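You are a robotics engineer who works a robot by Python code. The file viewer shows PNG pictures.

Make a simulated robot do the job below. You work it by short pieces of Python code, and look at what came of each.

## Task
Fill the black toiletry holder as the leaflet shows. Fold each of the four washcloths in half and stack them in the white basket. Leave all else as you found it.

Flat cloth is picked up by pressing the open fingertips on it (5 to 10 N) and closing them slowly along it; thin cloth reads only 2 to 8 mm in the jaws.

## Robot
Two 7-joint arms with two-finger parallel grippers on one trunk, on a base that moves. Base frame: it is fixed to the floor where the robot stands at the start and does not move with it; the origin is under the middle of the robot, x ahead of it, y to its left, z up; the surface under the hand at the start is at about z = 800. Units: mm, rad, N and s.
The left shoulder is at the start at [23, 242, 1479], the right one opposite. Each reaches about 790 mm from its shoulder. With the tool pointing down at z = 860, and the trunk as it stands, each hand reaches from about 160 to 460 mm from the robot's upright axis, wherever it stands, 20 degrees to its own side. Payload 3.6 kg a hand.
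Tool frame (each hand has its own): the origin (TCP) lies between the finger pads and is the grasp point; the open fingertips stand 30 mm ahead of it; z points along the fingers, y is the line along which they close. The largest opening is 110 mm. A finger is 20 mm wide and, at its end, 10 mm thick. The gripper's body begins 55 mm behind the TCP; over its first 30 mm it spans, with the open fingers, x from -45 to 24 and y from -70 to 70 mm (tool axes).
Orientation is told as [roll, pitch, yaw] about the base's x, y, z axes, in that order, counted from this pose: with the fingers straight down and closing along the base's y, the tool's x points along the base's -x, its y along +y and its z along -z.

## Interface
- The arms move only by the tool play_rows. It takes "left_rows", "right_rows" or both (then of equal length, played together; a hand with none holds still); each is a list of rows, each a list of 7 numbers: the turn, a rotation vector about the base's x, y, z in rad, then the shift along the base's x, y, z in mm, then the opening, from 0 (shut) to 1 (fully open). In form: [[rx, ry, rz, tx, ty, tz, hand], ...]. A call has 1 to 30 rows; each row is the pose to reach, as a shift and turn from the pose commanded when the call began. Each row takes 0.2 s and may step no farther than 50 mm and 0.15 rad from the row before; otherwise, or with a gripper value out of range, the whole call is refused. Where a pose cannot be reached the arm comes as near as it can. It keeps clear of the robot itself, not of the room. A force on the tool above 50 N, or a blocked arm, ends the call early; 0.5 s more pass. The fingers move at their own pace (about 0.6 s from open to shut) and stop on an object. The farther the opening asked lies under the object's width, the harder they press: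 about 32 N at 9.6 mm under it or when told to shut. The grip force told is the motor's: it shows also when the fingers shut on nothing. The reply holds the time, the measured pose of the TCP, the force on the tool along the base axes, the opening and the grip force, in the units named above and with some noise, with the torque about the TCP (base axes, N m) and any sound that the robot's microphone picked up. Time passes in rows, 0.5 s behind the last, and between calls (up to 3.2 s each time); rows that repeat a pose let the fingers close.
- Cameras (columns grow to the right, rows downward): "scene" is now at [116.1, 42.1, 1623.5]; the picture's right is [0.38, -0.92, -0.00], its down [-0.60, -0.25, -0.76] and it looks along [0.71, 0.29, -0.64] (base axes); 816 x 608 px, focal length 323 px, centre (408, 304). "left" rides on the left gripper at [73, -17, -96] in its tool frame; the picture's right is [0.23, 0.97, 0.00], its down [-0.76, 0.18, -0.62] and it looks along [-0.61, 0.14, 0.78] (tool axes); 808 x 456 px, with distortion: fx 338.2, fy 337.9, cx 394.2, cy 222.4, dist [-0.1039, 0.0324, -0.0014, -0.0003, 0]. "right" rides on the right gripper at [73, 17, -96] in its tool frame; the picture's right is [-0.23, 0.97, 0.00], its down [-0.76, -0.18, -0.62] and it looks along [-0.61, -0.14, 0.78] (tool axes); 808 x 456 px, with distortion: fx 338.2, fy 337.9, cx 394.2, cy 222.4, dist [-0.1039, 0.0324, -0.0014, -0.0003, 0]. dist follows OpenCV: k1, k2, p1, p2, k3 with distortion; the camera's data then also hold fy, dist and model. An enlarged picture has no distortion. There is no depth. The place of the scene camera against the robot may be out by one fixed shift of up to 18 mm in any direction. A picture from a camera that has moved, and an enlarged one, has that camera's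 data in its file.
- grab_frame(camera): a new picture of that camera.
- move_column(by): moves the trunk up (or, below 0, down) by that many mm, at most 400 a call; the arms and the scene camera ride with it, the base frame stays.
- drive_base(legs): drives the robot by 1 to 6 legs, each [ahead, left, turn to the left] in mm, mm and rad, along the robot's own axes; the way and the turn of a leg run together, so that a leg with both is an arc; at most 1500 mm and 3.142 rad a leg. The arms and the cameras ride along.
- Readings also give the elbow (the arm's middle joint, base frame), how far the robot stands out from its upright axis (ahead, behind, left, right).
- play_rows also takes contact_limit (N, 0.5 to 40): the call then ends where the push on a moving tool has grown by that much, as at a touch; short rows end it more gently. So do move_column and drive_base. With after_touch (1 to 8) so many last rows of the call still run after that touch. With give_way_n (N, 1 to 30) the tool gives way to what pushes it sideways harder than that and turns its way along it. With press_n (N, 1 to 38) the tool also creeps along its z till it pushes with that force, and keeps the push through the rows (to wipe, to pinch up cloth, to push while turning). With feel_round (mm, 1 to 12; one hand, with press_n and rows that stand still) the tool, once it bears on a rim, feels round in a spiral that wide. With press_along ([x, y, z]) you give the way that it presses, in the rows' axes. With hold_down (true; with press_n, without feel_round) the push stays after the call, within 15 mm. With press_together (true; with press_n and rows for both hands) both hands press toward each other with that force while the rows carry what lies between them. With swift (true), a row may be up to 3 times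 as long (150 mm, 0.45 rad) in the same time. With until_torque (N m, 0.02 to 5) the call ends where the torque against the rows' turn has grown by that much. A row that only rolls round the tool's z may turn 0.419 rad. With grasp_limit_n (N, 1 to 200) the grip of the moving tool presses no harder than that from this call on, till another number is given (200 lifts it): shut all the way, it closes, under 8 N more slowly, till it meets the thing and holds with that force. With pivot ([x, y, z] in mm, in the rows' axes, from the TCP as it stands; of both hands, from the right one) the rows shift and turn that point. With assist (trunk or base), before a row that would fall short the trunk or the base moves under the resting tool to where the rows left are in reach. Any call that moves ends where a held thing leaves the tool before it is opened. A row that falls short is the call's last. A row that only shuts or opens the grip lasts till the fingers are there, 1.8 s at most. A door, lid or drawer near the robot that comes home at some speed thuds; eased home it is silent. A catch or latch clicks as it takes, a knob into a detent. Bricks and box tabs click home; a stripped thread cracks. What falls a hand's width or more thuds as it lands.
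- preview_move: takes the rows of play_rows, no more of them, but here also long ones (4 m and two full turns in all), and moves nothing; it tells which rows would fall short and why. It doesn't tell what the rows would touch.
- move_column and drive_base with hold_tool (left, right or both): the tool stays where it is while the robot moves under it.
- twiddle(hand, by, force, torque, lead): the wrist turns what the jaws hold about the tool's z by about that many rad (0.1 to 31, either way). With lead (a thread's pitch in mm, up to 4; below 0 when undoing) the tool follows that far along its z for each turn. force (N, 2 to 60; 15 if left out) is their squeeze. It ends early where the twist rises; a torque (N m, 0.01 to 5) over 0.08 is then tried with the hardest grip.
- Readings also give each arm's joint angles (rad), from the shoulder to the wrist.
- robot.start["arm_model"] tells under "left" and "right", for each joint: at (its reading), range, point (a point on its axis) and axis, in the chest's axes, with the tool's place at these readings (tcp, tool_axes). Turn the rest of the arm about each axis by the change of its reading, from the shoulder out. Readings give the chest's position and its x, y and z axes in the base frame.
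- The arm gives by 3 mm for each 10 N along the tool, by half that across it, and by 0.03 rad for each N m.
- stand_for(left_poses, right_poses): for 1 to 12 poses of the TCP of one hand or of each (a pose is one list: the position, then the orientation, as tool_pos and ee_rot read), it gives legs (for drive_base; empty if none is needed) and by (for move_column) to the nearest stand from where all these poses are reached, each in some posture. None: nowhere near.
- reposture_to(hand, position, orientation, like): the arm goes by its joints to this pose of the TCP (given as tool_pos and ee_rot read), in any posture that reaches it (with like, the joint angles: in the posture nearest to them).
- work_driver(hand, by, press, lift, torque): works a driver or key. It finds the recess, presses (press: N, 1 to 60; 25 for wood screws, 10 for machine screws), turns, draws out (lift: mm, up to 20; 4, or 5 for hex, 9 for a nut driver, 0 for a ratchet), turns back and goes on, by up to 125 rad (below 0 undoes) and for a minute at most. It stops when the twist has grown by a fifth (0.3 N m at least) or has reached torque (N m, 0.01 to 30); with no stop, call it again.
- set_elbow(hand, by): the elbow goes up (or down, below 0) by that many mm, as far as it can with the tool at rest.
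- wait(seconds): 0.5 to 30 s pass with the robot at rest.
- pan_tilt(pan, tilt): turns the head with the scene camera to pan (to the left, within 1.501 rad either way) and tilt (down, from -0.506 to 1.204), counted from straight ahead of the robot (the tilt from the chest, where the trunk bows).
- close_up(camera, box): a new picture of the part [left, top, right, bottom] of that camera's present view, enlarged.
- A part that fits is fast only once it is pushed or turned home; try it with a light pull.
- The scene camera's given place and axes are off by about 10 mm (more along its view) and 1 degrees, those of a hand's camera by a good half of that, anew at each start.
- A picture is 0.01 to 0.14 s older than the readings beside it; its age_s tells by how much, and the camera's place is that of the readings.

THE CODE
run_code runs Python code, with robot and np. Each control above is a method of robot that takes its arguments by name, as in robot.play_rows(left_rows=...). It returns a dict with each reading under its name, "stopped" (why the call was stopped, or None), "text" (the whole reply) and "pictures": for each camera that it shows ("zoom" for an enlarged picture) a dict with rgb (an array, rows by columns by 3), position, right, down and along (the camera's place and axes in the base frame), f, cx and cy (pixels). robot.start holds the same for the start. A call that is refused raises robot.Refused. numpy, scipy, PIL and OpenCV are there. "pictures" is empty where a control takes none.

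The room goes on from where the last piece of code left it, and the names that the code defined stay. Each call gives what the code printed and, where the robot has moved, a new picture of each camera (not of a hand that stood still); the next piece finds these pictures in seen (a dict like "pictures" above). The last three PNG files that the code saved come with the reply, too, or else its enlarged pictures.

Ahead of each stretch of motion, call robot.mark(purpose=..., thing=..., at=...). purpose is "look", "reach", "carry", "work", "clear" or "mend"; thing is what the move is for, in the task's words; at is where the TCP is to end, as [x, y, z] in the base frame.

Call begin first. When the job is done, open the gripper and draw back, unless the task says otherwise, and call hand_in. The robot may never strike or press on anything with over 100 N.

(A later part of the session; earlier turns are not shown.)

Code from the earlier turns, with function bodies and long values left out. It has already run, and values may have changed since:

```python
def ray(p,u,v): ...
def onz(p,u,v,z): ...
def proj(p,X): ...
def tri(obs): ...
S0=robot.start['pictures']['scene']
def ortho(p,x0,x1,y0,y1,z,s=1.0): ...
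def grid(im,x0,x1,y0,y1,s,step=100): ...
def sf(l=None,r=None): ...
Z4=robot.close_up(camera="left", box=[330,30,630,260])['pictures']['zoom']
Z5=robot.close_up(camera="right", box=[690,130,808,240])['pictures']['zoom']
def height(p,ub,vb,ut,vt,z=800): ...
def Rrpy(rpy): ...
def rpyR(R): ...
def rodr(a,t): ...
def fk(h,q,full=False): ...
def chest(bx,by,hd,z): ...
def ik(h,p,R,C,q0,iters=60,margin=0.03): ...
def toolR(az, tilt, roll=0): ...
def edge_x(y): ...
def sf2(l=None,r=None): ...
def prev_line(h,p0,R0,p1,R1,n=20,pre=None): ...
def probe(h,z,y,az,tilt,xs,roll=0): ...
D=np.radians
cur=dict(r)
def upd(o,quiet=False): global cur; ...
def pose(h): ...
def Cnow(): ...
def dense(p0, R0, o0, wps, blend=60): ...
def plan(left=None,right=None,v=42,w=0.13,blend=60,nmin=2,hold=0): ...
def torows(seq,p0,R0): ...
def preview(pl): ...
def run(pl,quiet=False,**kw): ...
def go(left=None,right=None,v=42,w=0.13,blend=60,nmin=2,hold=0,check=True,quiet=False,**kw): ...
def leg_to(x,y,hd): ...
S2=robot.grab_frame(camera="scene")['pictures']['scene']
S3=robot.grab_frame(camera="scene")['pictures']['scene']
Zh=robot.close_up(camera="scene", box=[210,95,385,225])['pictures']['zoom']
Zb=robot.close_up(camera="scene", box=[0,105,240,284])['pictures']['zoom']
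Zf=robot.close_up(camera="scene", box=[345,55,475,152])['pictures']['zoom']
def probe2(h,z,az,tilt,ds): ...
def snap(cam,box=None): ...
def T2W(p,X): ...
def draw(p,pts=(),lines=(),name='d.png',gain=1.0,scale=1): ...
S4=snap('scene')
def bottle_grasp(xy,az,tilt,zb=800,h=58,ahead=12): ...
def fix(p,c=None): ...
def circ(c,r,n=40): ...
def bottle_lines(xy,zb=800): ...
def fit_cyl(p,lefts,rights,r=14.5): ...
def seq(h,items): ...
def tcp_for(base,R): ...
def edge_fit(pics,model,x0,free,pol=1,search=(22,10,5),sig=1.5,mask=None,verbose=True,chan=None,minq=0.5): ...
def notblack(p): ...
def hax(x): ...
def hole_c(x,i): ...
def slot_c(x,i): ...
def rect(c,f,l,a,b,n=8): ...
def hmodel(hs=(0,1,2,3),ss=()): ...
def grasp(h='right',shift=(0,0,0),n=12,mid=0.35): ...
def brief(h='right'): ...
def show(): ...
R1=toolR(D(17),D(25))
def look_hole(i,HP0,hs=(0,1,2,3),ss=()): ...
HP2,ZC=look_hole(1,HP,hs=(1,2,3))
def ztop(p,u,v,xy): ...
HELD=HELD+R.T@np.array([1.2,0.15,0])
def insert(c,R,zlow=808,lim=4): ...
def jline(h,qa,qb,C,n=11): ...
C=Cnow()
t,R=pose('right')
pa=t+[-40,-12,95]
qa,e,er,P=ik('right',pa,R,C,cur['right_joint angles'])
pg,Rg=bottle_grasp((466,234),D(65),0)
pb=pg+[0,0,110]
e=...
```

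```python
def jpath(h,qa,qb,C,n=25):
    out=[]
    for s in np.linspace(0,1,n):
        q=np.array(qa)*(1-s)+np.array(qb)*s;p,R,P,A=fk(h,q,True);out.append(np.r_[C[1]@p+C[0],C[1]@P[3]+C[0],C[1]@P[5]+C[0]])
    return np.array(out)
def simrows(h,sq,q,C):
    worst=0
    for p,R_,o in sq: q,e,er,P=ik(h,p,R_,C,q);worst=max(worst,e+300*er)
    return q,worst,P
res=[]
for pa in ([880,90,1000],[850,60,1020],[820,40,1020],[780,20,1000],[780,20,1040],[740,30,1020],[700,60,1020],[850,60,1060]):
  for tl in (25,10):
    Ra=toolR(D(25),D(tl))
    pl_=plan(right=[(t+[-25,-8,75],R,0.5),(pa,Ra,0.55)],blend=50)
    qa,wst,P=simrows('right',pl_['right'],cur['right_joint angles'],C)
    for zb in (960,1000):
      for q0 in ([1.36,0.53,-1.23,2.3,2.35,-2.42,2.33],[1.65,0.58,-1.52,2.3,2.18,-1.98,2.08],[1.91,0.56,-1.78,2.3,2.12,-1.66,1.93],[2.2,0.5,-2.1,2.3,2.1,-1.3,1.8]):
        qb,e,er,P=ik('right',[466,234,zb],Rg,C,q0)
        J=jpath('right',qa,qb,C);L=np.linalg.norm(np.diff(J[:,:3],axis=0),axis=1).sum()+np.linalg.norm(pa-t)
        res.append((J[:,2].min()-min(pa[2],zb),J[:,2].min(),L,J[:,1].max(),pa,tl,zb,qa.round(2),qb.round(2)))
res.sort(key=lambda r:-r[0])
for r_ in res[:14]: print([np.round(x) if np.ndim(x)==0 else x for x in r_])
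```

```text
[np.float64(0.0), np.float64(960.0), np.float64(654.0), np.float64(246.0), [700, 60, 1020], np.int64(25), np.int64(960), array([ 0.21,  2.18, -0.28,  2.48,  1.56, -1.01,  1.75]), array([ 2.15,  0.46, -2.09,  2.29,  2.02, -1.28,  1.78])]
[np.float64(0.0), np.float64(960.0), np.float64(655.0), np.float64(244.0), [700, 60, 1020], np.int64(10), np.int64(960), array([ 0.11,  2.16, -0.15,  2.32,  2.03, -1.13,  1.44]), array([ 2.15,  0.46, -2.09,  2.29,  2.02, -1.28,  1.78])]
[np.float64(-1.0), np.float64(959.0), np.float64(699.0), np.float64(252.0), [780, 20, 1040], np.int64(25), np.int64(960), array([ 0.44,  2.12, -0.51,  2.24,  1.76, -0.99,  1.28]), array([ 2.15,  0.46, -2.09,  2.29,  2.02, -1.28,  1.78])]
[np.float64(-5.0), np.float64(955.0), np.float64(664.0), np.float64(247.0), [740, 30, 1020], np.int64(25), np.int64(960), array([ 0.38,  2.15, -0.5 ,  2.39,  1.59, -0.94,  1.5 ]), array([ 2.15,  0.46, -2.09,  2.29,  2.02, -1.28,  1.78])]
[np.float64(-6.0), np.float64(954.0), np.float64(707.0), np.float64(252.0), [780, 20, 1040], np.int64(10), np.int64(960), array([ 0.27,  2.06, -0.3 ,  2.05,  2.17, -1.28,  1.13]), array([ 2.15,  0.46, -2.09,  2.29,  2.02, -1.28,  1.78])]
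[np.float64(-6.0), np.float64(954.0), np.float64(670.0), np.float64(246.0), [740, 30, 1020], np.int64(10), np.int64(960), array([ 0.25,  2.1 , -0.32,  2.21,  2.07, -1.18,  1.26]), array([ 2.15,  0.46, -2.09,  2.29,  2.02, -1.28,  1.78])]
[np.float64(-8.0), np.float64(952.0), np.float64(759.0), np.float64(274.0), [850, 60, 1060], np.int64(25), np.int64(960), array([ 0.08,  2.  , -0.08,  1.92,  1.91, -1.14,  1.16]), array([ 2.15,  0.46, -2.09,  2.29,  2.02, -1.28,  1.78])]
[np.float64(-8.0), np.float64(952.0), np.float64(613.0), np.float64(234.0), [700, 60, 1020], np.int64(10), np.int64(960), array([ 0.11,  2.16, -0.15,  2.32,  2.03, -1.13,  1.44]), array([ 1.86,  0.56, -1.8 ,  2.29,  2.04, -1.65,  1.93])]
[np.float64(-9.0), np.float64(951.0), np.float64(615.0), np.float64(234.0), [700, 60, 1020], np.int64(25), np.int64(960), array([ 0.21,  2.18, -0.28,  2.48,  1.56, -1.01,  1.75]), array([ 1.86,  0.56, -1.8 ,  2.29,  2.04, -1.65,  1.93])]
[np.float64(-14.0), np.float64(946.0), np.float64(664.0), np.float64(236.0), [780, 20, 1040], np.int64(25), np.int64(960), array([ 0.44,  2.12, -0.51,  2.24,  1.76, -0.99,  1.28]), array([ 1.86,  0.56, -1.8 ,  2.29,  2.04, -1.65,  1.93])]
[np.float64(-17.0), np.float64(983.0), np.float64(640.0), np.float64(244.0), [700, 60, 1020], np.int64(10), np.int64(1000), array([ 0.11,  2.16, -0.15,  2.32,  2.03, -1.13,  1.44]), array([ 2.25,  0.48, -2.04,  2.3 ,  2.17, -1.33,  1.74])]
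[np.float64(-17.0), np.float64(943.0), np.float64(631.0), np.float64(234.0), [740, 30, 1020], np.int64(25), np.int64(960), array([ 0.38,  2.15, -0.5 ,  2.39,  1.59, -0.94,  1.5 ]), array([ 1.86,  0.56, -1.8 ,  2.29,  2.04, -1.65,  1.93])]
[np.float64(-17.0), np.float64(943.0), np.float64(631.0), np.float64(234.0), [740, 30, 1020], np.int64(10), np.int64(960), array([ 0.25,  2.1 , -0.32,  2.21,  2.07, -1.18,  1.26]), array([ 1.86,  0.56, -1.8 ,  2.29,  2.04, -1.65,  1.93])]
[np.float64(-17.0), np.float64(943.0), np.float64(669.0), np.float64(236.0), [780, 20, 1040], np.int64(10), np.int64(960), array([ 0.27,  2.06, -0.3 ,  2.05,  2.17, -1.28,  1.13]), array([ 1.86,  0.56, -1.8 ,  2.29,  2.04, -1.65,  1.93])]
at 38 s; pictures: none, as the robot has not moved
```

```python
def simpath(h,q,p0,R0,wps,C,verbose=True,name=''):
    u,pos,rot,op=dense(np.array(p0,float),R0,0,[(w[0],w[1],None) for w in wps],50)
    worst=0;zmin=1e9
    for i in range(0,len(u),20):
        q,e,er,P=ik(h,pos[i],rot[i].as_matrix(),C,q);worst=max(worst,e+300*er);zmin=min(zmin,P[3][2])
    if verbose: print(name,q.round(2),'worst',round(worst,1),'elb',P[3].round(),'min elb z',round(zmin))
    return q
sl=[slot_c(HP2,i) for i in range(4)];hl=[hole_c(HP2,i) for i in range(4)]
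tour=[('pink',[466,234,870],toolR(D(65),0)),('h4',[*hl[3][:2],884],toolR(D(10),0)),('orange',[371,232,870],toolR(D(75),0)),('h3',[*hl[2][:2],884],toolR(D(15),0)),
('soap',[660,240,860],toolR(D(37),D(12))),('s1',[*sl[0][:2],875],toolR(D(85),D(12))),('red',[940,-235,860],toolR(D(5),D(12))),('s2',[*sl[1][:2],875],toolR(D(85),D(12))),
('purple',[725,25,860],toolR(D(38),0)),('s3',[*sl[2][:2],875],toolR(D(-5),0)),('yellow',[976,-118,860],toolR(D(-5),D(12))),('s4',[*sl[3][:2],875],toolR(D(85),D(12)))]
for q0 in ([1.36,0.53,-1.23,2.3,2.35,-2.42,2.33],[1.6,0.58,-1.48,2.3,2.18,-1.98,2.08]):
    p,Rp=np.array([466,234,965.]),Rg
    q,e,er,P=ik('right',p,Rp,C,q0);print('start',q)
    for nm,p2,R2 in tour:
        p2=np.array(p2,float);q=simpath('right',q,p,Rp,[([p[0],p[1],965],Rp),([p2[0],p2[1],965],R2),(p2,R2)],C,name=nm);p,Rp=p2,R2
pl_=plan(right=[(t+[-25,-8,75],R,0.5),([720,50,1010],toolR(D(25),D(15)),0.55)],blend=50)
qa,wst,P=simrows('right',pl_['right'],cur['right_joint angles'],C)
qb,e,er,P=ik('right',[466,234,965],Rg,C,[1.6,0.58,-1.48,2.3,2.18,-1.98,2.08]);jline('right',qa,qb,C,9)
```

```text
start [ 1.31  0.53 -1.23  2.3   2.3  -2.43  2.31]
pink [ 0.93  0.52 -1.17  2.22  1.93 -2.45  2.12] worst 0.0 elb [633.  11. 981.] min elb z 981
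h4 [ 0.77  1.15 -0.45  1.11  1.81 -1.95  1.06] worst 0.2 elb [ 674. -168. 1078.] min elb z 981
orange [ 0.93  0.28 -1.35  2.25  2.   -2.62  2.35] worst 0.2 elb [588.  68. 961.] min elb z 961
h3 [ 0.9   0.87 -0.24  1.    1.57 -2.18  1.06] worst 0.2 elb [ 679.  -91. 1042.] min elb z 961
soap [ 0.65  0.62 -0.59  1.97  1.51 -2.32  1.77] worst 0.2 elb [619. -58. 955.] min elb z 955
s1 [ 0.87  0.49  0.04  1.16  1.32 -2.24 -0.02] worst 0.2 elb [641.  -4. 986.] min elb z 955
red [ 0.29  0.89  0.82  1.04  1.14 -1.97  0.46] worst 0.1 elb [ 618. -194. 1000.] min elb z 986
s2 [ 0.72  0.45  0.33  1.35  1.38 -2.5  -0.01] worst 0.1 elb [620. -25. 957.] min elb z 957
purple [ 0.03  0.86  0.19  2.06  1.87 -2.43  1.38] worst 0.1 elb [ 580. -214.  976.] min elb z 957
s3 [ 0.6   0.95 -0.17  1.42  1.75 -2.24  1.71] worst 0.2 elb [ 655. -144. 1020.] min elb z 976
yellow [ 0.51  1.02  0.14  0.98  1.32 -1.78  0.92] worst 0.2 elb [ 653. -172. 1036.] min elb z 1020
s4 [ 0.27  0.8   0.44  1.53  1.74 -2.33 -0.07] worst 0.2 elb [ 605. -174.  973.] min elb z 973
start [ 1.59  0.58 -1.51  2.3   2.14 -2.    2.08]
pink [ 1.31  0.58 -1.57  2.22  1.79 -1.95  1.97] worst 0.0 elb [ 676.   34. 1064.] min elb z 1064
h4 [ 1.3   1.3  -1.34  1.11  2.04 -1.62  0.96] worst 0.2 elb [ 686. -174. 1136.] min elb z 1064
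orange [ 1.29  0.31 -1.65  2.25  1.81 -2.05  2.16] worst 0.2 elb [ 631.  106. 1045.] min elb z 1045
h3 [ 1.28  1.11 -1.19  1.    1.96 -1.73  0.98] worst 0.2 elb [ 698. -121. 1115.] min elb z 1045
soap [ 1.21  0.9  -1.36  1.97  1.54 -1.74  1.8 ] worst 0.2 elb [ 694.  -64. 1074.] min elb z 1074
s1 [ 1.18  0.94 -1.02  1.17  1.82 -1.61 -0.03] worst 0.2 elb [ 696.  -78. 1082.] min elb z 1074
red [ 0.95  1.62 -1.4   1.04  2.19 -1.02  0.37] worst 0.2 elb [ 640. -256. 1171.] min elb z 1082
s2 [ 1.07  1.15 -1.01  1.35  1.89 -1.53 -0.07] worst 0.2 elb [ 688. -144. 1098.] min elb z 1098
purple [ 1.02  1.53 -1.28  2.06  1.76 -1.45  1.16] worst 0.2 elb [ 655. -235. 1155.] min elb z 1098
s3 [ 1.11  1.26 -1.12  1.42  1.93 -1.68  1.57] worst 0.2 elb [ 684. -170. 1117.] min elb z 1117
yellow [ 1.01  1.37 -1.12  0.98  1.85 -1.3   0.91] worst 0.2 elb [ 672. -200. 1127.] min elb z 1117
s4 [ 1.01  1.55 -1.22  1.53  2.06 -1.24 -0.38] worst 0.2 elb [ 652. -240. 1162.] min elb z 1127
0.0 tcp [ 720.   50. 1010.] z [ 0.23  0.11 -0.97] wrist [ 675.   29. 1194.] elb [ 616. -217. 1334.]
0.1 tcp [705.  45. 985.] z [ 0.12  0.16 -0.98] wrist [ 681.   15. 1171.] elb [ 624. -248. 1278.]
0.2 tcp [678.  61. 960.] z [-0.    0.21 -0.98] wrist [ 679.   21. 1146.] elb [ 636. -256. 1219.]
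0.4 tcp [643.  94. 943.] z [-0.13  0.24 -0.96] wrist [ 668.   47. 1125.] elb [ 652. -239. 1164.]
0.5 tcp [603. 133. 935.] z [-0.24  0.24 -0.94] wrist [ 648.   87. 1114.] elb [ 671. -201. 1121.]
0.6 tcp [561. 170. 938.] z [-0.29  0.19 -0.94] wrist [ 617.  133. 1116.] elb [ 687. -147. 1096.]
0.8 tcp [521. 200. 946.] z [-0.28  0.12 -0.95] wrist [ 574.  177. 1127.] elb [ 698.  -82. 1091.]
0.9 tcp [488. 220. 955.] z [-0.18  0.04 -0.98] wrist [ 523.  212. 1142.] elb [ 700.  -14. 1107.]
1.0 tcp [466. 234. 965.] z [ 0. -0. -1.] wrist [ 466.  234. 1155.] elb [ 689.   51. 1139.]
at 38 s; pictures: none, as the robot has not moved
```

```python
t,R=pose('right')
robot.mark(purpose="clear", thing="green bottle", at=(t+[-25,-8,75]).tolist())
run(seq('right',[(t,R,0.42),(t,R,0.45)]),quiet=True)
robot.mark(purpose="reach", thing="pink bottle", at=[466,234,870])
go(right=[(t+[-25,-8,75],R,0.45),([720,50,1010],toolR(D(25),D(15)),0.55)],blend=50)
Rg=toolR(D(65),0)
try:
    o=upd(robot.reposture_to(hand='right',position=[466,234,975],orientation=rpyR(Rg).tolist(),like=[1.62,0.58,-1.5,2.3,2.16,-2.0,2.08]))
except robot.Refused as e: print('refused',e)
RA=snap('right');draw(fix(RA),lines=bottle_lines((466,234))+bottle_lines((372,232)),gain=1.4,name='a.png')
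```

```text
NOTE ["right joints allow a turn about the tool's z of: [2.443, -4.189]"]
preview 9 rows: every row is in reach
NOTE ["right joints allow a turn about the tool's z of: [1.745, -4.538]"]
t 41.1 right [720.3, 49.6, 1010.3] [0.003, -0.267, 0.433] F [0.5, -0.1, 0.3] open 58.8 grip 0.1 elb [613.0, -213.1, 1343.2] q [0.169, 2.162, -0.283, 2.335, 1.852, -1.012, 1.442] | stopped: None
t 44.2 right [465.7, 234.3, 975.0] [-0.002, -0.002, 1.136] F [0.2, 0.2, -0.1] open 58.8 grip 0.0 elb [691.1, 53.1, 1161.1] q [1.67, 0.579, -1.555, 2.3, 2.155, -1.943, 2.061] | stopped: None
at 44 s; pictures: scene, right, a.png
```

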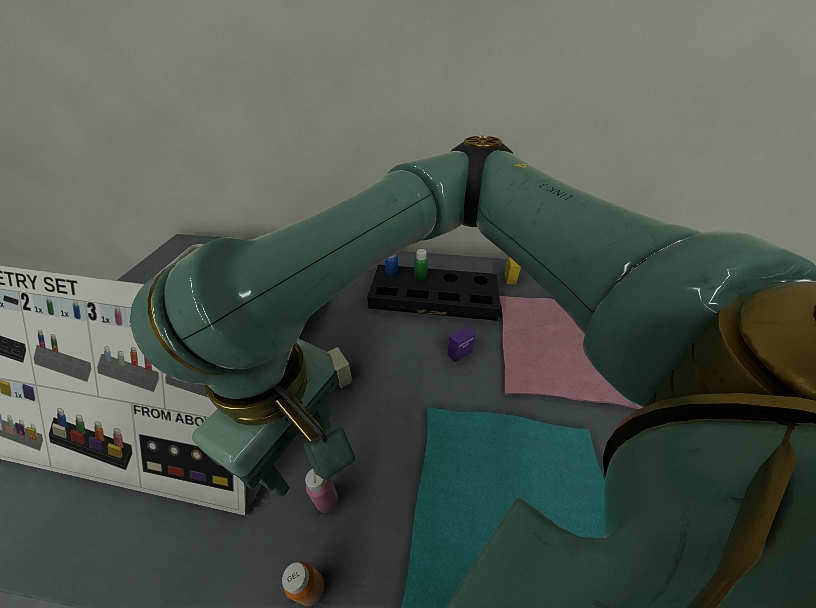

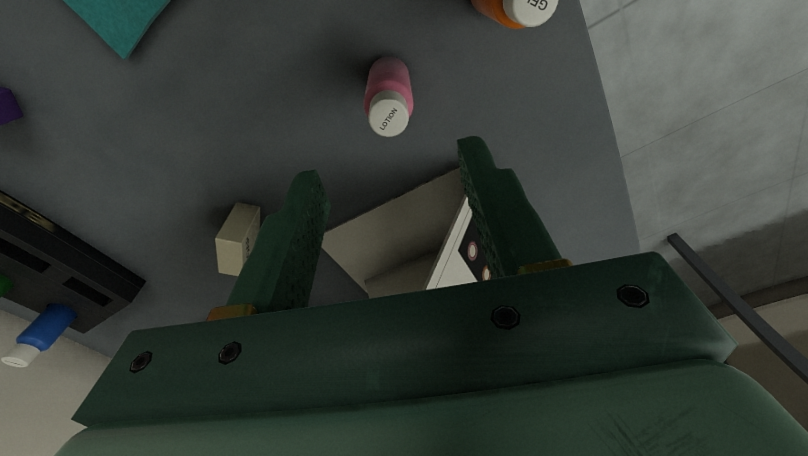

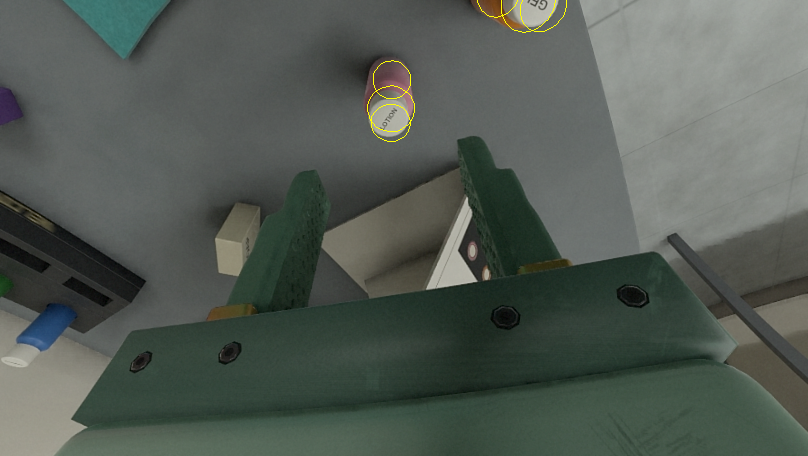

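```python
pxy=onz(fix(RA),389,118,888)[:2];print(pxy,'orange',onz(fix(RA),535,2,888))
RApink=RA
pg,Rg=bottle_grasp(pxy,D(65),0,h=60)
go(right=[(pg,Rg,0.5)],v=32)
ZB=snap('right',[260,20,540,250])
draw(fix(ZB),lines=bottle_lines(pxy),gain=1.5,name='a.png')
```

```text
[464.78 230.88] orange [374.48 227.71 888.  ]
preview 6 rows: every row is in reach
NOTE ["right joints allow a turn about the tool's z of: [1.047, -5.236]"]
t 45.8 right [465.1, 230.8, 871.7] [0.0, 0.002, 1.136] F [0.0, 0.0, -0.2] open 55.9 grip 0.1 elb [680.1, 38.0, 1081.2] q [1.377, 0.586, -1.639, 2.231, 1.78, -1.874, 1.967] | stopped: None
at 46 s; pictures: scene, right, a.png
```

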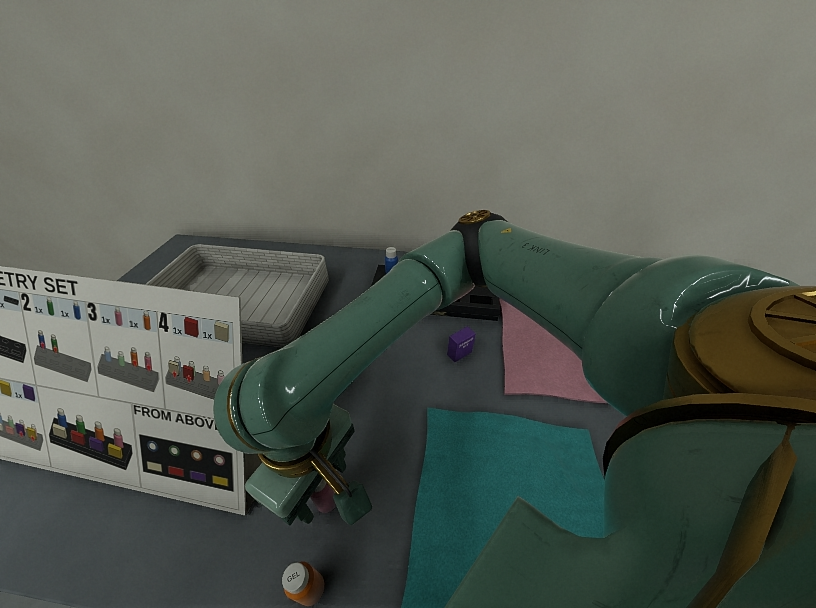

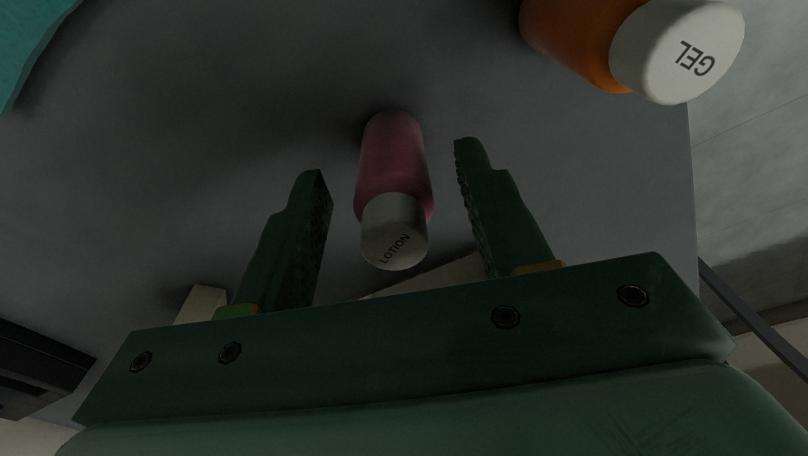

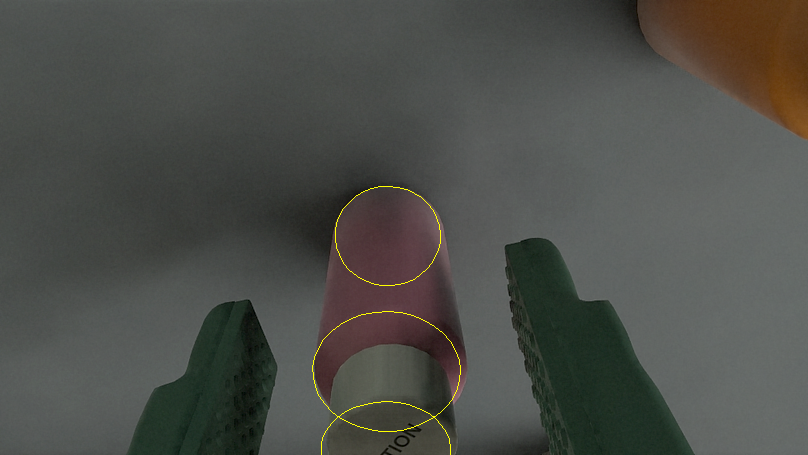

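```python
c,dist,m=fit_cyl(fix(ZB),[(333,235),(323,300),(313,365)],[(443,230),(455,300),(466,362)],r=15)
print(c,dist,np.degrees(m),'base near rim',onz(fix(ZB),387,187,801),'top',tri([(fix(RApink),389,118),(fix(seen['right']|{'cam':'right'}),394,248)]))
print('orange top',tri([(fix(RApink),535,2),(fix(seen['right']|{'cam':'right'}),696,57)]),onz(fix(seen['right']|{'cam':'right'}),696,57,888))
oxy=onz(fix(seen['right']|{'cam':'right'}),696,57,888)[:2]
grasp(shift=(-0.5,0.3,0));brief()
t,R=pose('right');HELD=R.T@(np.array([464.5,231.2,800])-t);print(HELD)
R1=toolR(D(10),0)
ph=tcp_for(hole_c(HP2,3)+[0,0,20],R1)
robot.mark(purpose="carry", thing="pink bottle", at=(ph-[0,0,40]).tolist())
go(right=[(t+[8,-5,78],R,None),(ph+[-70,35,24],R1,None),(ph,R1,None)],blend=45)
HP4,ZC=look_hole(3,HP2,hs=(1,2,3))
```

```text
[464.2  230.77] 73.64844684356639 51.53380722052586 base near rim [456.34 219.78 801.  ] top (array([464.6 , 231.41, 887.13]), [0.5, 0.5])
orange top (array([374.35, 226.86, 889.58]), [0.6, 0.6]) [372.94 227.53 888.  ]
NOTE ["right joints allow a turn about the tool's z of: [1.047, -5.236]"]
t 48.5 right [464.9, 231.4, 871.9] [0.0, 0.004, 1.136] F [0.1, 0.1, 0.0] open 29.6 grip 9.6 elb [680.0, 39.0, 1081.1] q [1.381, 0.583, -1.641, 2.227, 1.784, -1.873, 1.965] | stopped: None
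[ 0.06  0.28 71.9 ]
preview 17 rows: every row is in reach
NOTE ["right joints allow a turn about the tool's z of: [1.92, -4.014]"]
t 52.5 right [928.1, -28.9, 926.1] [0.003, -0.004, 0.169] F [-0.1, 0.0, -0.3] open 29.6 grip 10.1 elb [684.1, -182.9, 1150.9] q [1.424, 1.344, -1.375, 1.166, 2.084, -1.74, 1.03] | stopped: None
fit [945.53 185.08 833.32  -4.87  16.55  67.75  48.5   25.3 ] n 60 med px 0.43
hole [927.69 -24.16 833.32] base [928.24 -28.37 854.2 ]
at 52 s; pictures: scene, right, a.png
```

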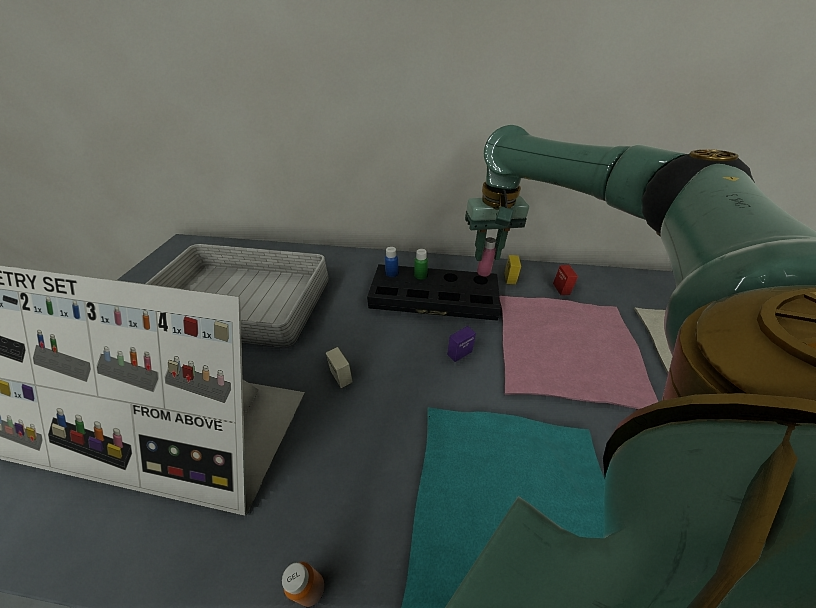

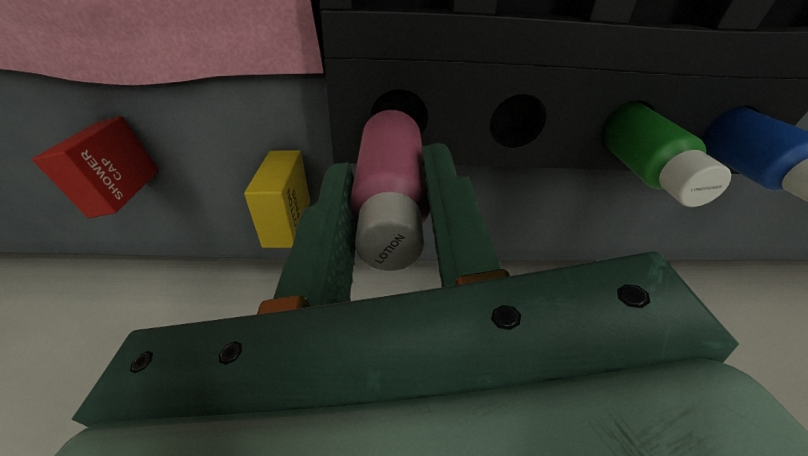

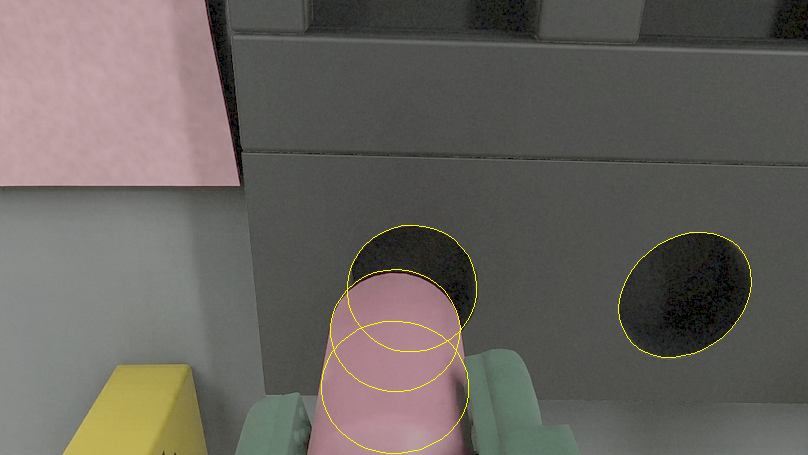

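```python
Zry=snap('right',[20,90,330,265])
HELD=HELD+pose('right')[1].T@np.array([0.4,0,0])
B=insert(hole_c(HP4,3),R1)
draw(Zry,gain=1.4,name='a.png')
```

```text
preview 10 rows: every row is in reach
NOTE ["right joints allow a turn about the tool's z of: [2.094, -4.014]", "stopped in row 10 (right hand): the force on the tool changed by as much as was asked; the commanded pose now lies on the row's line, as far along as the tool got"]
t 55.2 right [927.2, -23.3, 884.7] [0.0, 0.005, 0.178] F [0.1, -0.1, -0.4] open 29.6 grip 9.3 elb [688.0, -170.9, 1142.2] q [1.395, 1.299, -1.47, 1.114, 2.066, -1.599, 0.951] | stopped: stopped in row 10 (right hand): the force on the tool changed by as much as was asked; the commanded pose now lies on the row's line, as far along as the tool got
base [927.14 -23.1  812.8 ]
at 55 s; pictures: scene, right, a.png
```

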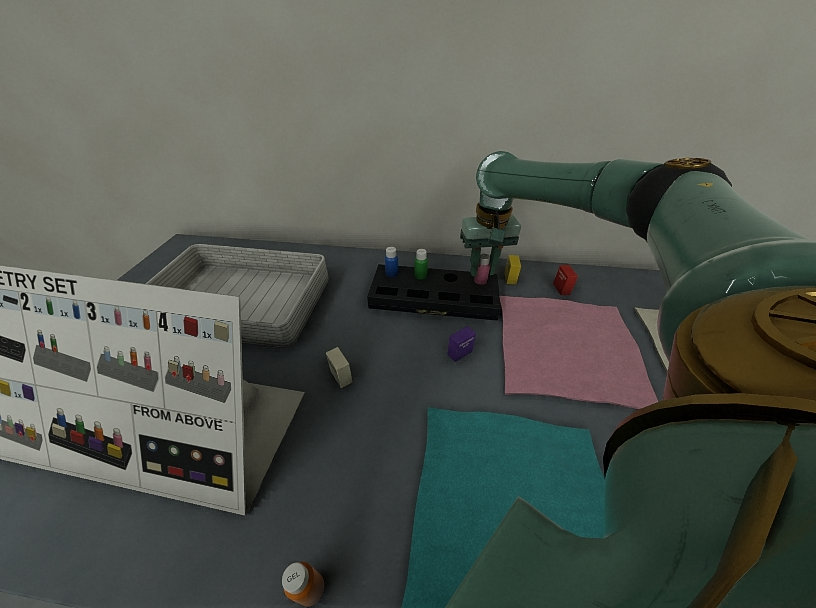

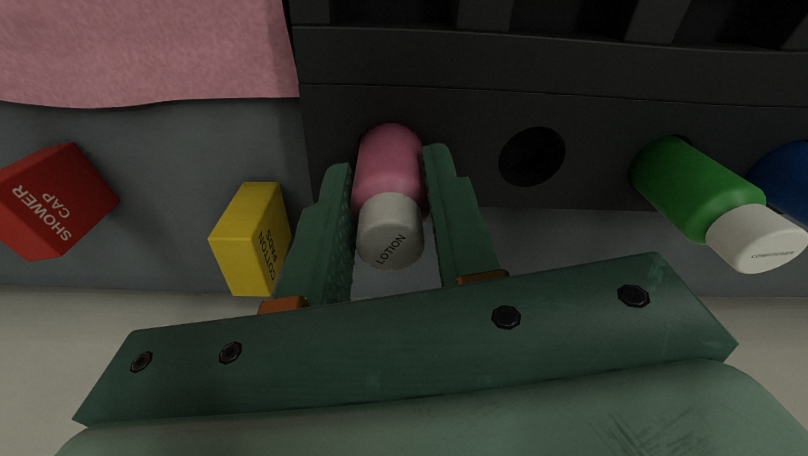

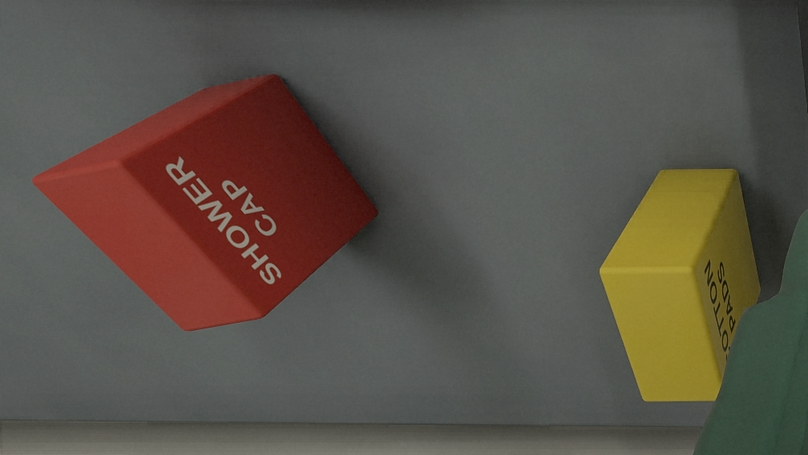

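```python
t,R=pose('right')
robot.mark(purpose="clear", thing="pink bottle", at=(t+[0,0,70]).tolist())
run(seq('right',[(t,R,0.42),(t,R,0.45)]),quiet=True)
oxy=np.array([373.7,227.2])
pg,Rg=bottle_grasp(oxy,D(72),0,h=60)
robot.mark(purpose="reach", thing="orange bottle", at=pg.tolist())
go(right=[(t+[-4,0,78],R,0.45),(pg+[4,-2,92],Rg,0.55),(pg,Rg,0.5)],blend=40)
ZB=snap('right',[260,20,540,250])
draw(fix(ZB),lines=bottle_lines(oxy),gain=1.5,name='a.png')
```

```text
NOTE ["right joints allow a turn about the tool's z of: [2.094, -4.014]"]
preview 20 rows: right hand would fall short: row 16, 17, 18, 19, 20 (row 16: the arm would meet the robot's body; short by 4.0 mm and 0.0 rad; the last pose is in reach with the trunk moved by 50.0 mm; with assist the robot looks for a place from which the rows are in reach)
Traceback (most recent call last):
  File "code37", line 8, in <module>
    go(right=[(t+[-4,0,78],R,0.45),(pg+[4,-2,92],Rg,0.55),(pg,Rg,0.5)],blend=40)
    ~~^^^^^^^^^^^^^^^^^^^^^^^^^^^^^^^^^^^^^^^^^^^^^^^^^^^^^^^^^^^^^^^^^^^^^^^^^^
  File "code14", line 77, in go
    if 'short' in t and 'no row' not in t.lower(): raise RuntimeError('would fall short')
                                                   ^^^^^^^^^^^^^^^^^^^^^^^^^^^^^^^^^^^^^^
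RuntimeError: would fall short
at 56 s; pictures: scene, right
```

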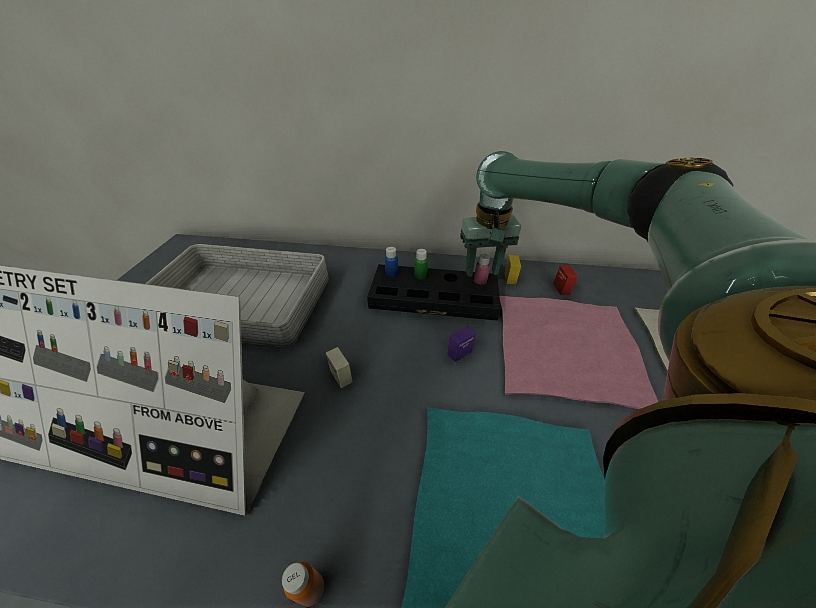

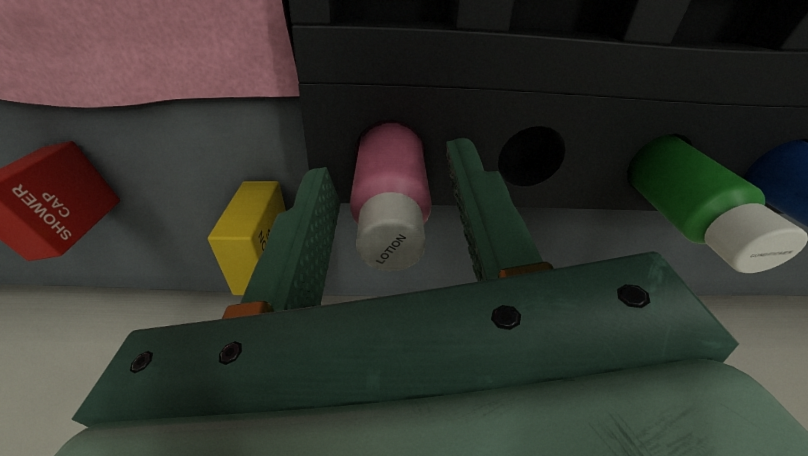

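```python
t,R=pose('right')
for az,tl in((110,0),(130,0),(120,10),(140,12),(150,20)):
    pg,Rg=bottle_grasp(oxy,D(az),D(tl),h=60)
    back=-np.array([np.cos(D(az)),np.sin(D(az)),0])
    pl_=plan(right=[(t+[-4,0,78],R,0.45),(pg+back*45+[0,0,70],Rg,0.55),(pg,Rg,0.5)],blend=40)
    print(az,tl,end=' ');preview(pl_)
```

```text
110 0 preview 20 rows: right hand would fall short: row 13, 14, 15, 16, 17, 18 (row 13: joint 4 at its end (1 is at the shoulder); short by 21.0 mm and 0.052 rad; another posture of the arm reaches the last pose; with assist the robot looks for a place from which the rows are in reach)
130 0 preview 22 rows: right hand would fall short: row 16, 17, 18 (row 16: joint 4 at its end (1 is at the shoulder); short by 35.0 mm and 0.122 rad; another posture of the arm reaches the last pose; with assist the robot looks for a place from which the rows are in reach)
120 10 preview 21 rows: right hand would fall short: row 13, 14, 15, 16, 17, 18, 19, 20, 21 (row 13: joint 4 at its end (1 is at the shoulder); short by 13.0 mm and 0.035 rad; another posture of the arm reaches the last pose; with assist the robot looks for a place from which the rows are in reach)
140 12 preview 24 rows: right hand would fall short: row 17, 18, 19, 20, 21, 22 (row 17: joint 4 at its end (1 is at the shoulder); short by 31.0 mm and 0.122 rad; another posture of the arm reaches the last pose; with assist the robot looks for a place from which the rows are in reach)
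150 20 preview 25 rows: right hand would fall short: row 19, 20, 21 (row 19: joint 4 at its end (1 is at the shoulder); short by 20.0 mm and 0.087 rad; another posture of the arm reaches the last pose; with assist the robot looks for a place from which the rows are in reach)
at 56 s; pictures: scene
```

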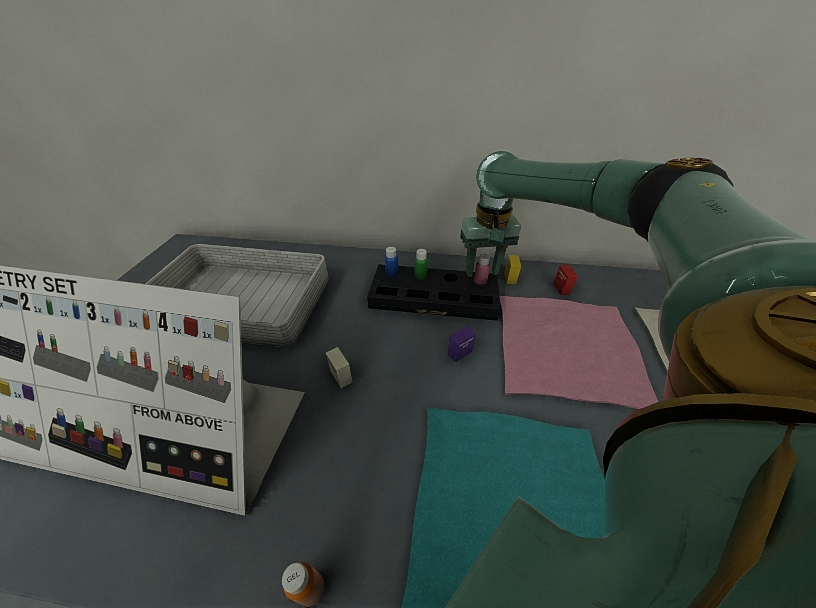

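```python
t,R=pose('right')
ok=None
for az in (105,115,125):
    pg,Rg=bottle_grasp(oxy,D(az),0,h=60)
    wp=[(t+[-4,0,78],R,0.45),([540,205,955],toolR(D(az-20),0),0.55),(pg+[2,1,72],Rg,0.55),(pg,Rg,0.5)]
    pl_=plan(right=wp,blend=35)
    print(az,end=' ')
    if 'every row' in preview(pl_): ok=az;break
if ok:
    run(pl_)
    ZB=snap('right',[260,60,540,290])
    draw(fix(ZB),lines=bottle_lines(oxy),gain=1.5,name='a.png')
```

```text
105 preview 20 rows: every row is in reach
NOTE ["right joints allow a turn about the tool's z of: [0.175, -4.712]"]
t 60.5 right [373.5, 226.8, 871.4] [0.0, 0.002, 1.828] F [0.0, -0.2, -0.1] open 55.6 grip 0.0 elb [638.9, 112.1, 1067.9] q [1.381, 0.312, -1.723, 2.269, 1.787, -1.941, 1.63] | stopped: None
at 60 s; pictures: scene, right, a.png
```

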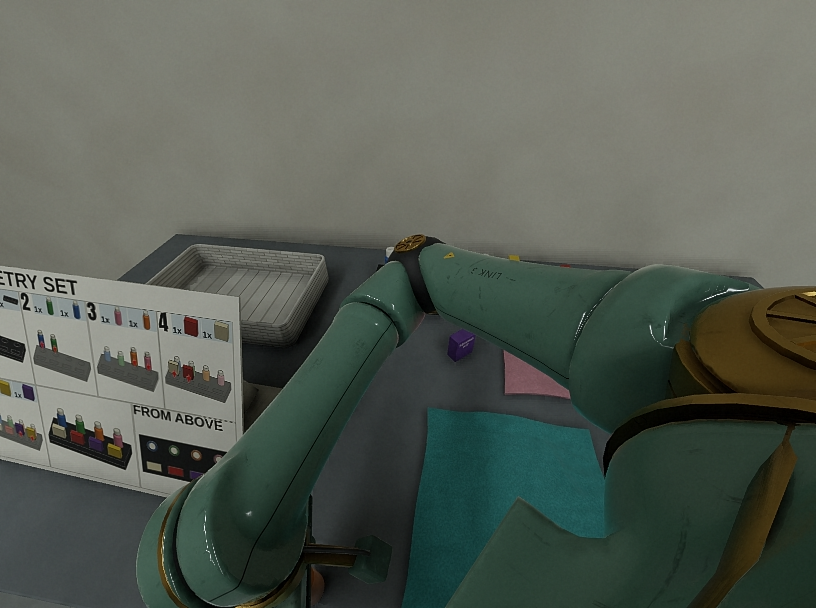

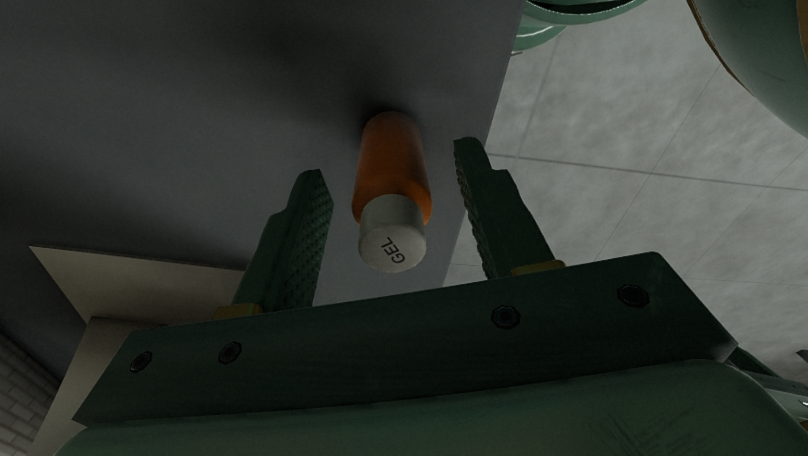

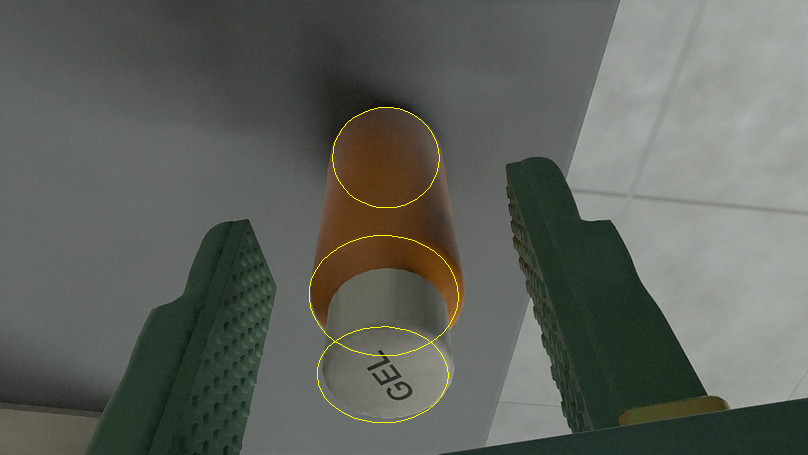

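```python
grasp();brief()
t,R=pose('right');HELD=R.T@(np.array([373.3,227.4,800])-t);print(HELD)
R1=toolR(D(10),0)
ph=tcp_for(hole_c(HP4,2)+[0,0,21],R1)
robot.mark(purpose="carry", thing="orange bottle", at=(ph-[0,0,40]).tolist())
go(right=[(t+[15,0,60],R,None),([540,200,950],toolR(D(75),0),None),(ph+[-90,15,22],R1,None),(ph,R1,None)],blend=45)
HP3,ZC=look_hole(2,HP4,hs=(2,),ss=())
```

```text
NOTE ["right joints allow a turn about the tool's z of: [0.175, -4.712]"]
t 63.3 right [373.7, 226.3, 871.8] [-0.005, 0.002, 1.835] F [-0.6, -0.7, 1.1] open 29.6 grip 9.7 elb [639.0, 113.0, 1069.0] q [1.386, 0.311, -1.726, 2.272, 1.787, -1.941, 1.628] | stopped: None
[-1.31  0.46 71.8 ]
preview 19 rows: every row is in reach
NOTE ["right joints allow a turn about the tool's z of: [1.92, -4.189]"]
t 67.6 right [932.6, 44.5, 926.3] [0.002, 0.004, 0.168] F [0.1, 0.3, -0.7] open 29.6 grip 9.7 elb [702.1, -127.9, 1145.0] q [1.489, 1.159, -1.403, 1.058, 2.073, -1.787, 1.129] | stopped: None
fit [943.03 185.09 823.78  -2.72  16.55  67.75  48.5   25.3 ] n 20 med px 0.63
hole [936.39  45.25 823.78] base [933.51  45.26 854.5 ]
at 68 s; pictures: scene, right, a.png
```

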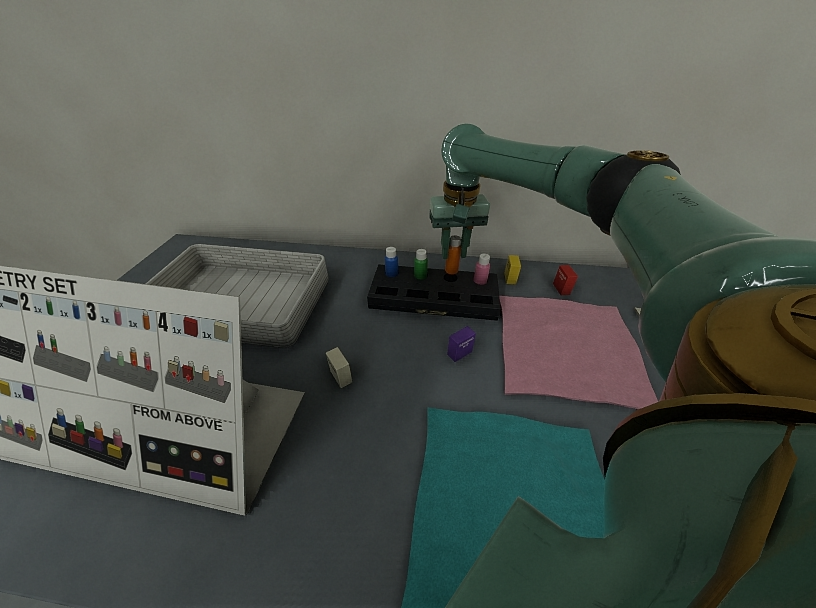

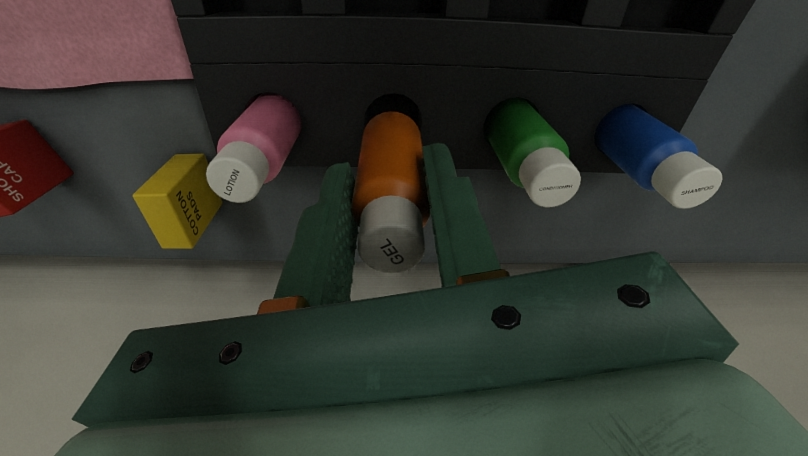

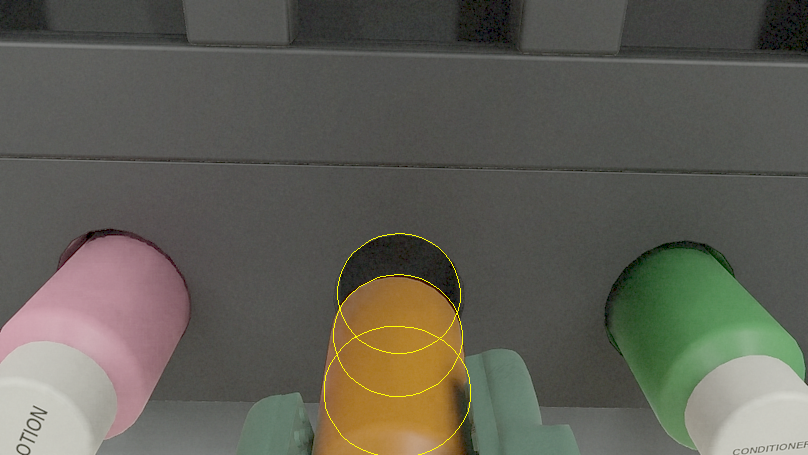

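```python
x0=HP4.copy()
HP3=edge_fit([fix(ZC)],hmodel((2,)),x0,[0,1],mask=notblack,search=(10,5,3))
print(hole_c(HP3,2))
if np.linalg.norm(hole_c(HP3,2)-hole_c(HP4,2))<2.5:
    B=insert(hole_c(HP3,2),R1)
```

```text
fit [945.51 184.97 833.32  -4.87  16.55  67.75  48.5   25.3 ] n 17 med px 0.25
[933.62  45.47 833.32]
preview 10 rows: every row is in reach
NOTE ["right joints allow a turn about the tool's z of: [1.92, -4.014]", "stopped in row 10 (right hand): the force on the tool changed by as much as was asked; the commanded pose now lies on the row's line, as far along as the tool got"]
t 70.2 right [932.4, 45.5, 885.7] [-0.002, -0.003, 0.176] F [-1.0, -0.3, 1.1] open 29.6 grip 9.7 elb [701.0, -122.1, 1128.8] q [1.4, 1.129, -1.4, 1.019, 2.016, -1.663, 1.058] | stopped: stopped in row 10 (right hand): the force on the tool changed by as much as was asked; the commanded pose now lies on the row's line, as far along as the tool got
base [933.85  46.08 813.91]
at 70 s; pictures: scene, right
```

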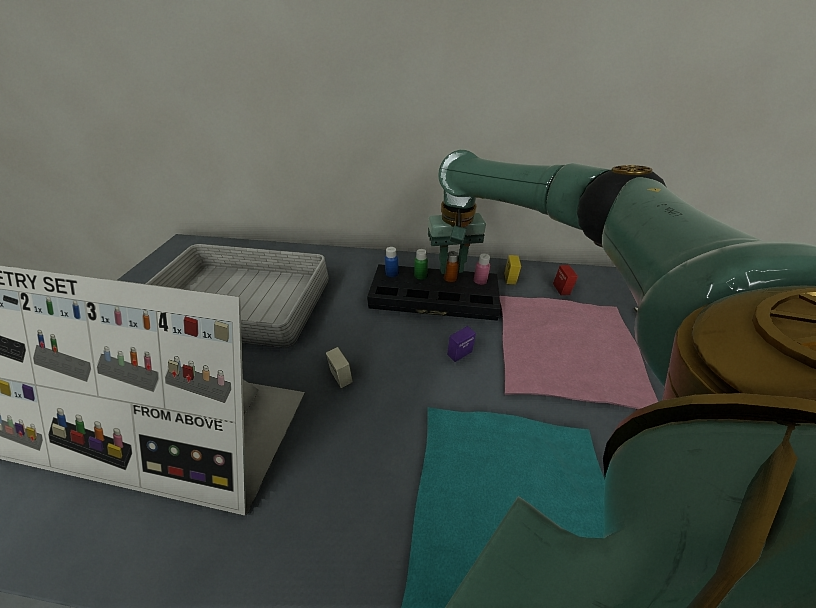

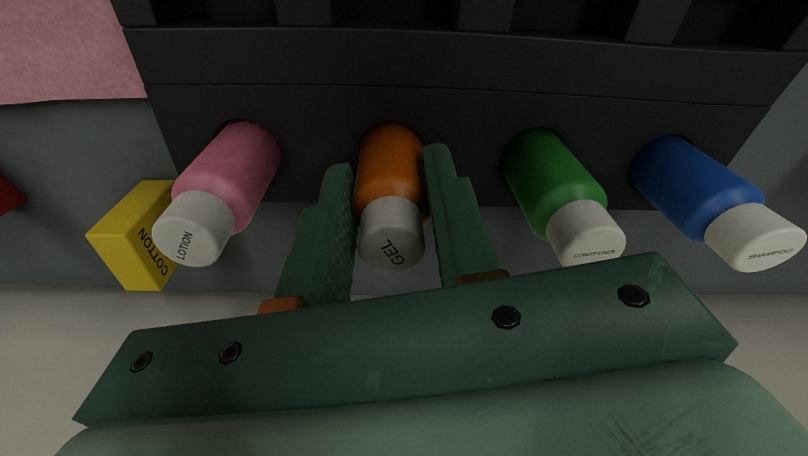

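```python
def boxpose(p,uvs,z=855):
    P=np.array([onz(p,u,v,z) for u,v in uvs]);c=P.mean(0)
    a=(P[1]-P[0]+P[2]-P[3])/2;b=(P[3]-P[0]+P[2]-P[1])/2
    if np.linalg.norm(a)<np.linalg.norm(b):a,b=b,a
    az=np.degrees(np.arctan2(a[1],a[0]));az=(az+90)%180-90
    print('centre',c.round(1),'az',round(az,1),'size',np.linalg.norm(a).round(1),np.linalg.norm(b).round(1));return c,az
boxpose(Zb,[(615,377),(654,352),(700,389),(661,415)])
boxpose(Z5,[(646,254),(750,201),(786,290),(685,338)])
boxpose(fix(RApink),[(217,238),(243,241),(238,276),(219,273)])
boxpose(Zh,[(429,388),(505,333),(542,353),(465,409)])
redp=boxpose(fix(Zry),[(32,181),(124,159),(263,318),(188,332)])
yelp=boxpose(fix(Zry),[(599,271),(695,270),(722,401),(642,402)])
boxpose(Zf,[(384,260),(439,249),(483,308),(427,319)]);boxpose(Zf,[(81,249),(139,243),(153,304),(93,311)])
```

```text
centre [672.6 252.1 855. ] az 36.7 size 43.3 23.7
centre [664.3 249.5 855. ] az 36.8 size 44.4 22.5
centre [669.5 252.  855. ] az 32.6 size 47.7 20.6
centre [737.7  27.  855. ] az -52.1 size 45.1 21.9
centre [ 947.1 -225.3  855. ] az 6.7 size 45.2 24.0
centre [ 981.9 -109.   855. ] az -4.7 size 44.6 23.4
centre [ 946.4 -234.5  855. ] az 7.5 size 44.1 22.7
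centre [ 981.4 -117.4  855. ] az -3.7 size 43.7 22.9
at 70 s; pictures: none, as the robot has not moved
```

```python
print('leaflet top right',tri([(S0,377,335),(S2,187,260),(S3,18,140),(S4,240,297)]))
print('leaflet top left',tri([(S0,259,283),(S4,0,266)]), 'base L',onz(S0,244,377,800),onz(S2,51,391,800),'base R',onz(S3,143,355,800),onz(S4,245,514,800))
print('basket rim FR',tri([(S0,421,303),(S2,224,208),(S3,155,126),(S4,325,255)]))
print('basket rim FL',tri([(S0,345,279),(S2,104,220),(S4,192,244)]))
Zk=snap('scene',[120,225,345,365]);draw(Zk,gain=1.3,name='a.png')
```

```text
leaflet top right (array([ 589.04,  313.68, 1067.95]), [4.6, 7.3, 1.3, 4.3])
leaflet top left (array([743.53, 843.74, 976.56]), [7.6, 7.6]) base L [495.6  753.44 800.  ] [503.9  761.48 800.  ] base R [445.31 343.   800.  ] [444.94 342.79 800.  ]
basket rim FR (array([954.76, 339.75, 874.32]), [3.2, 5.3, 1.8, 3.7])
basket rim FL (array([953.97, 652.23, 898.89]), [1.3, 3.6, 2.4])
at 70 s; pictures: a.png
```

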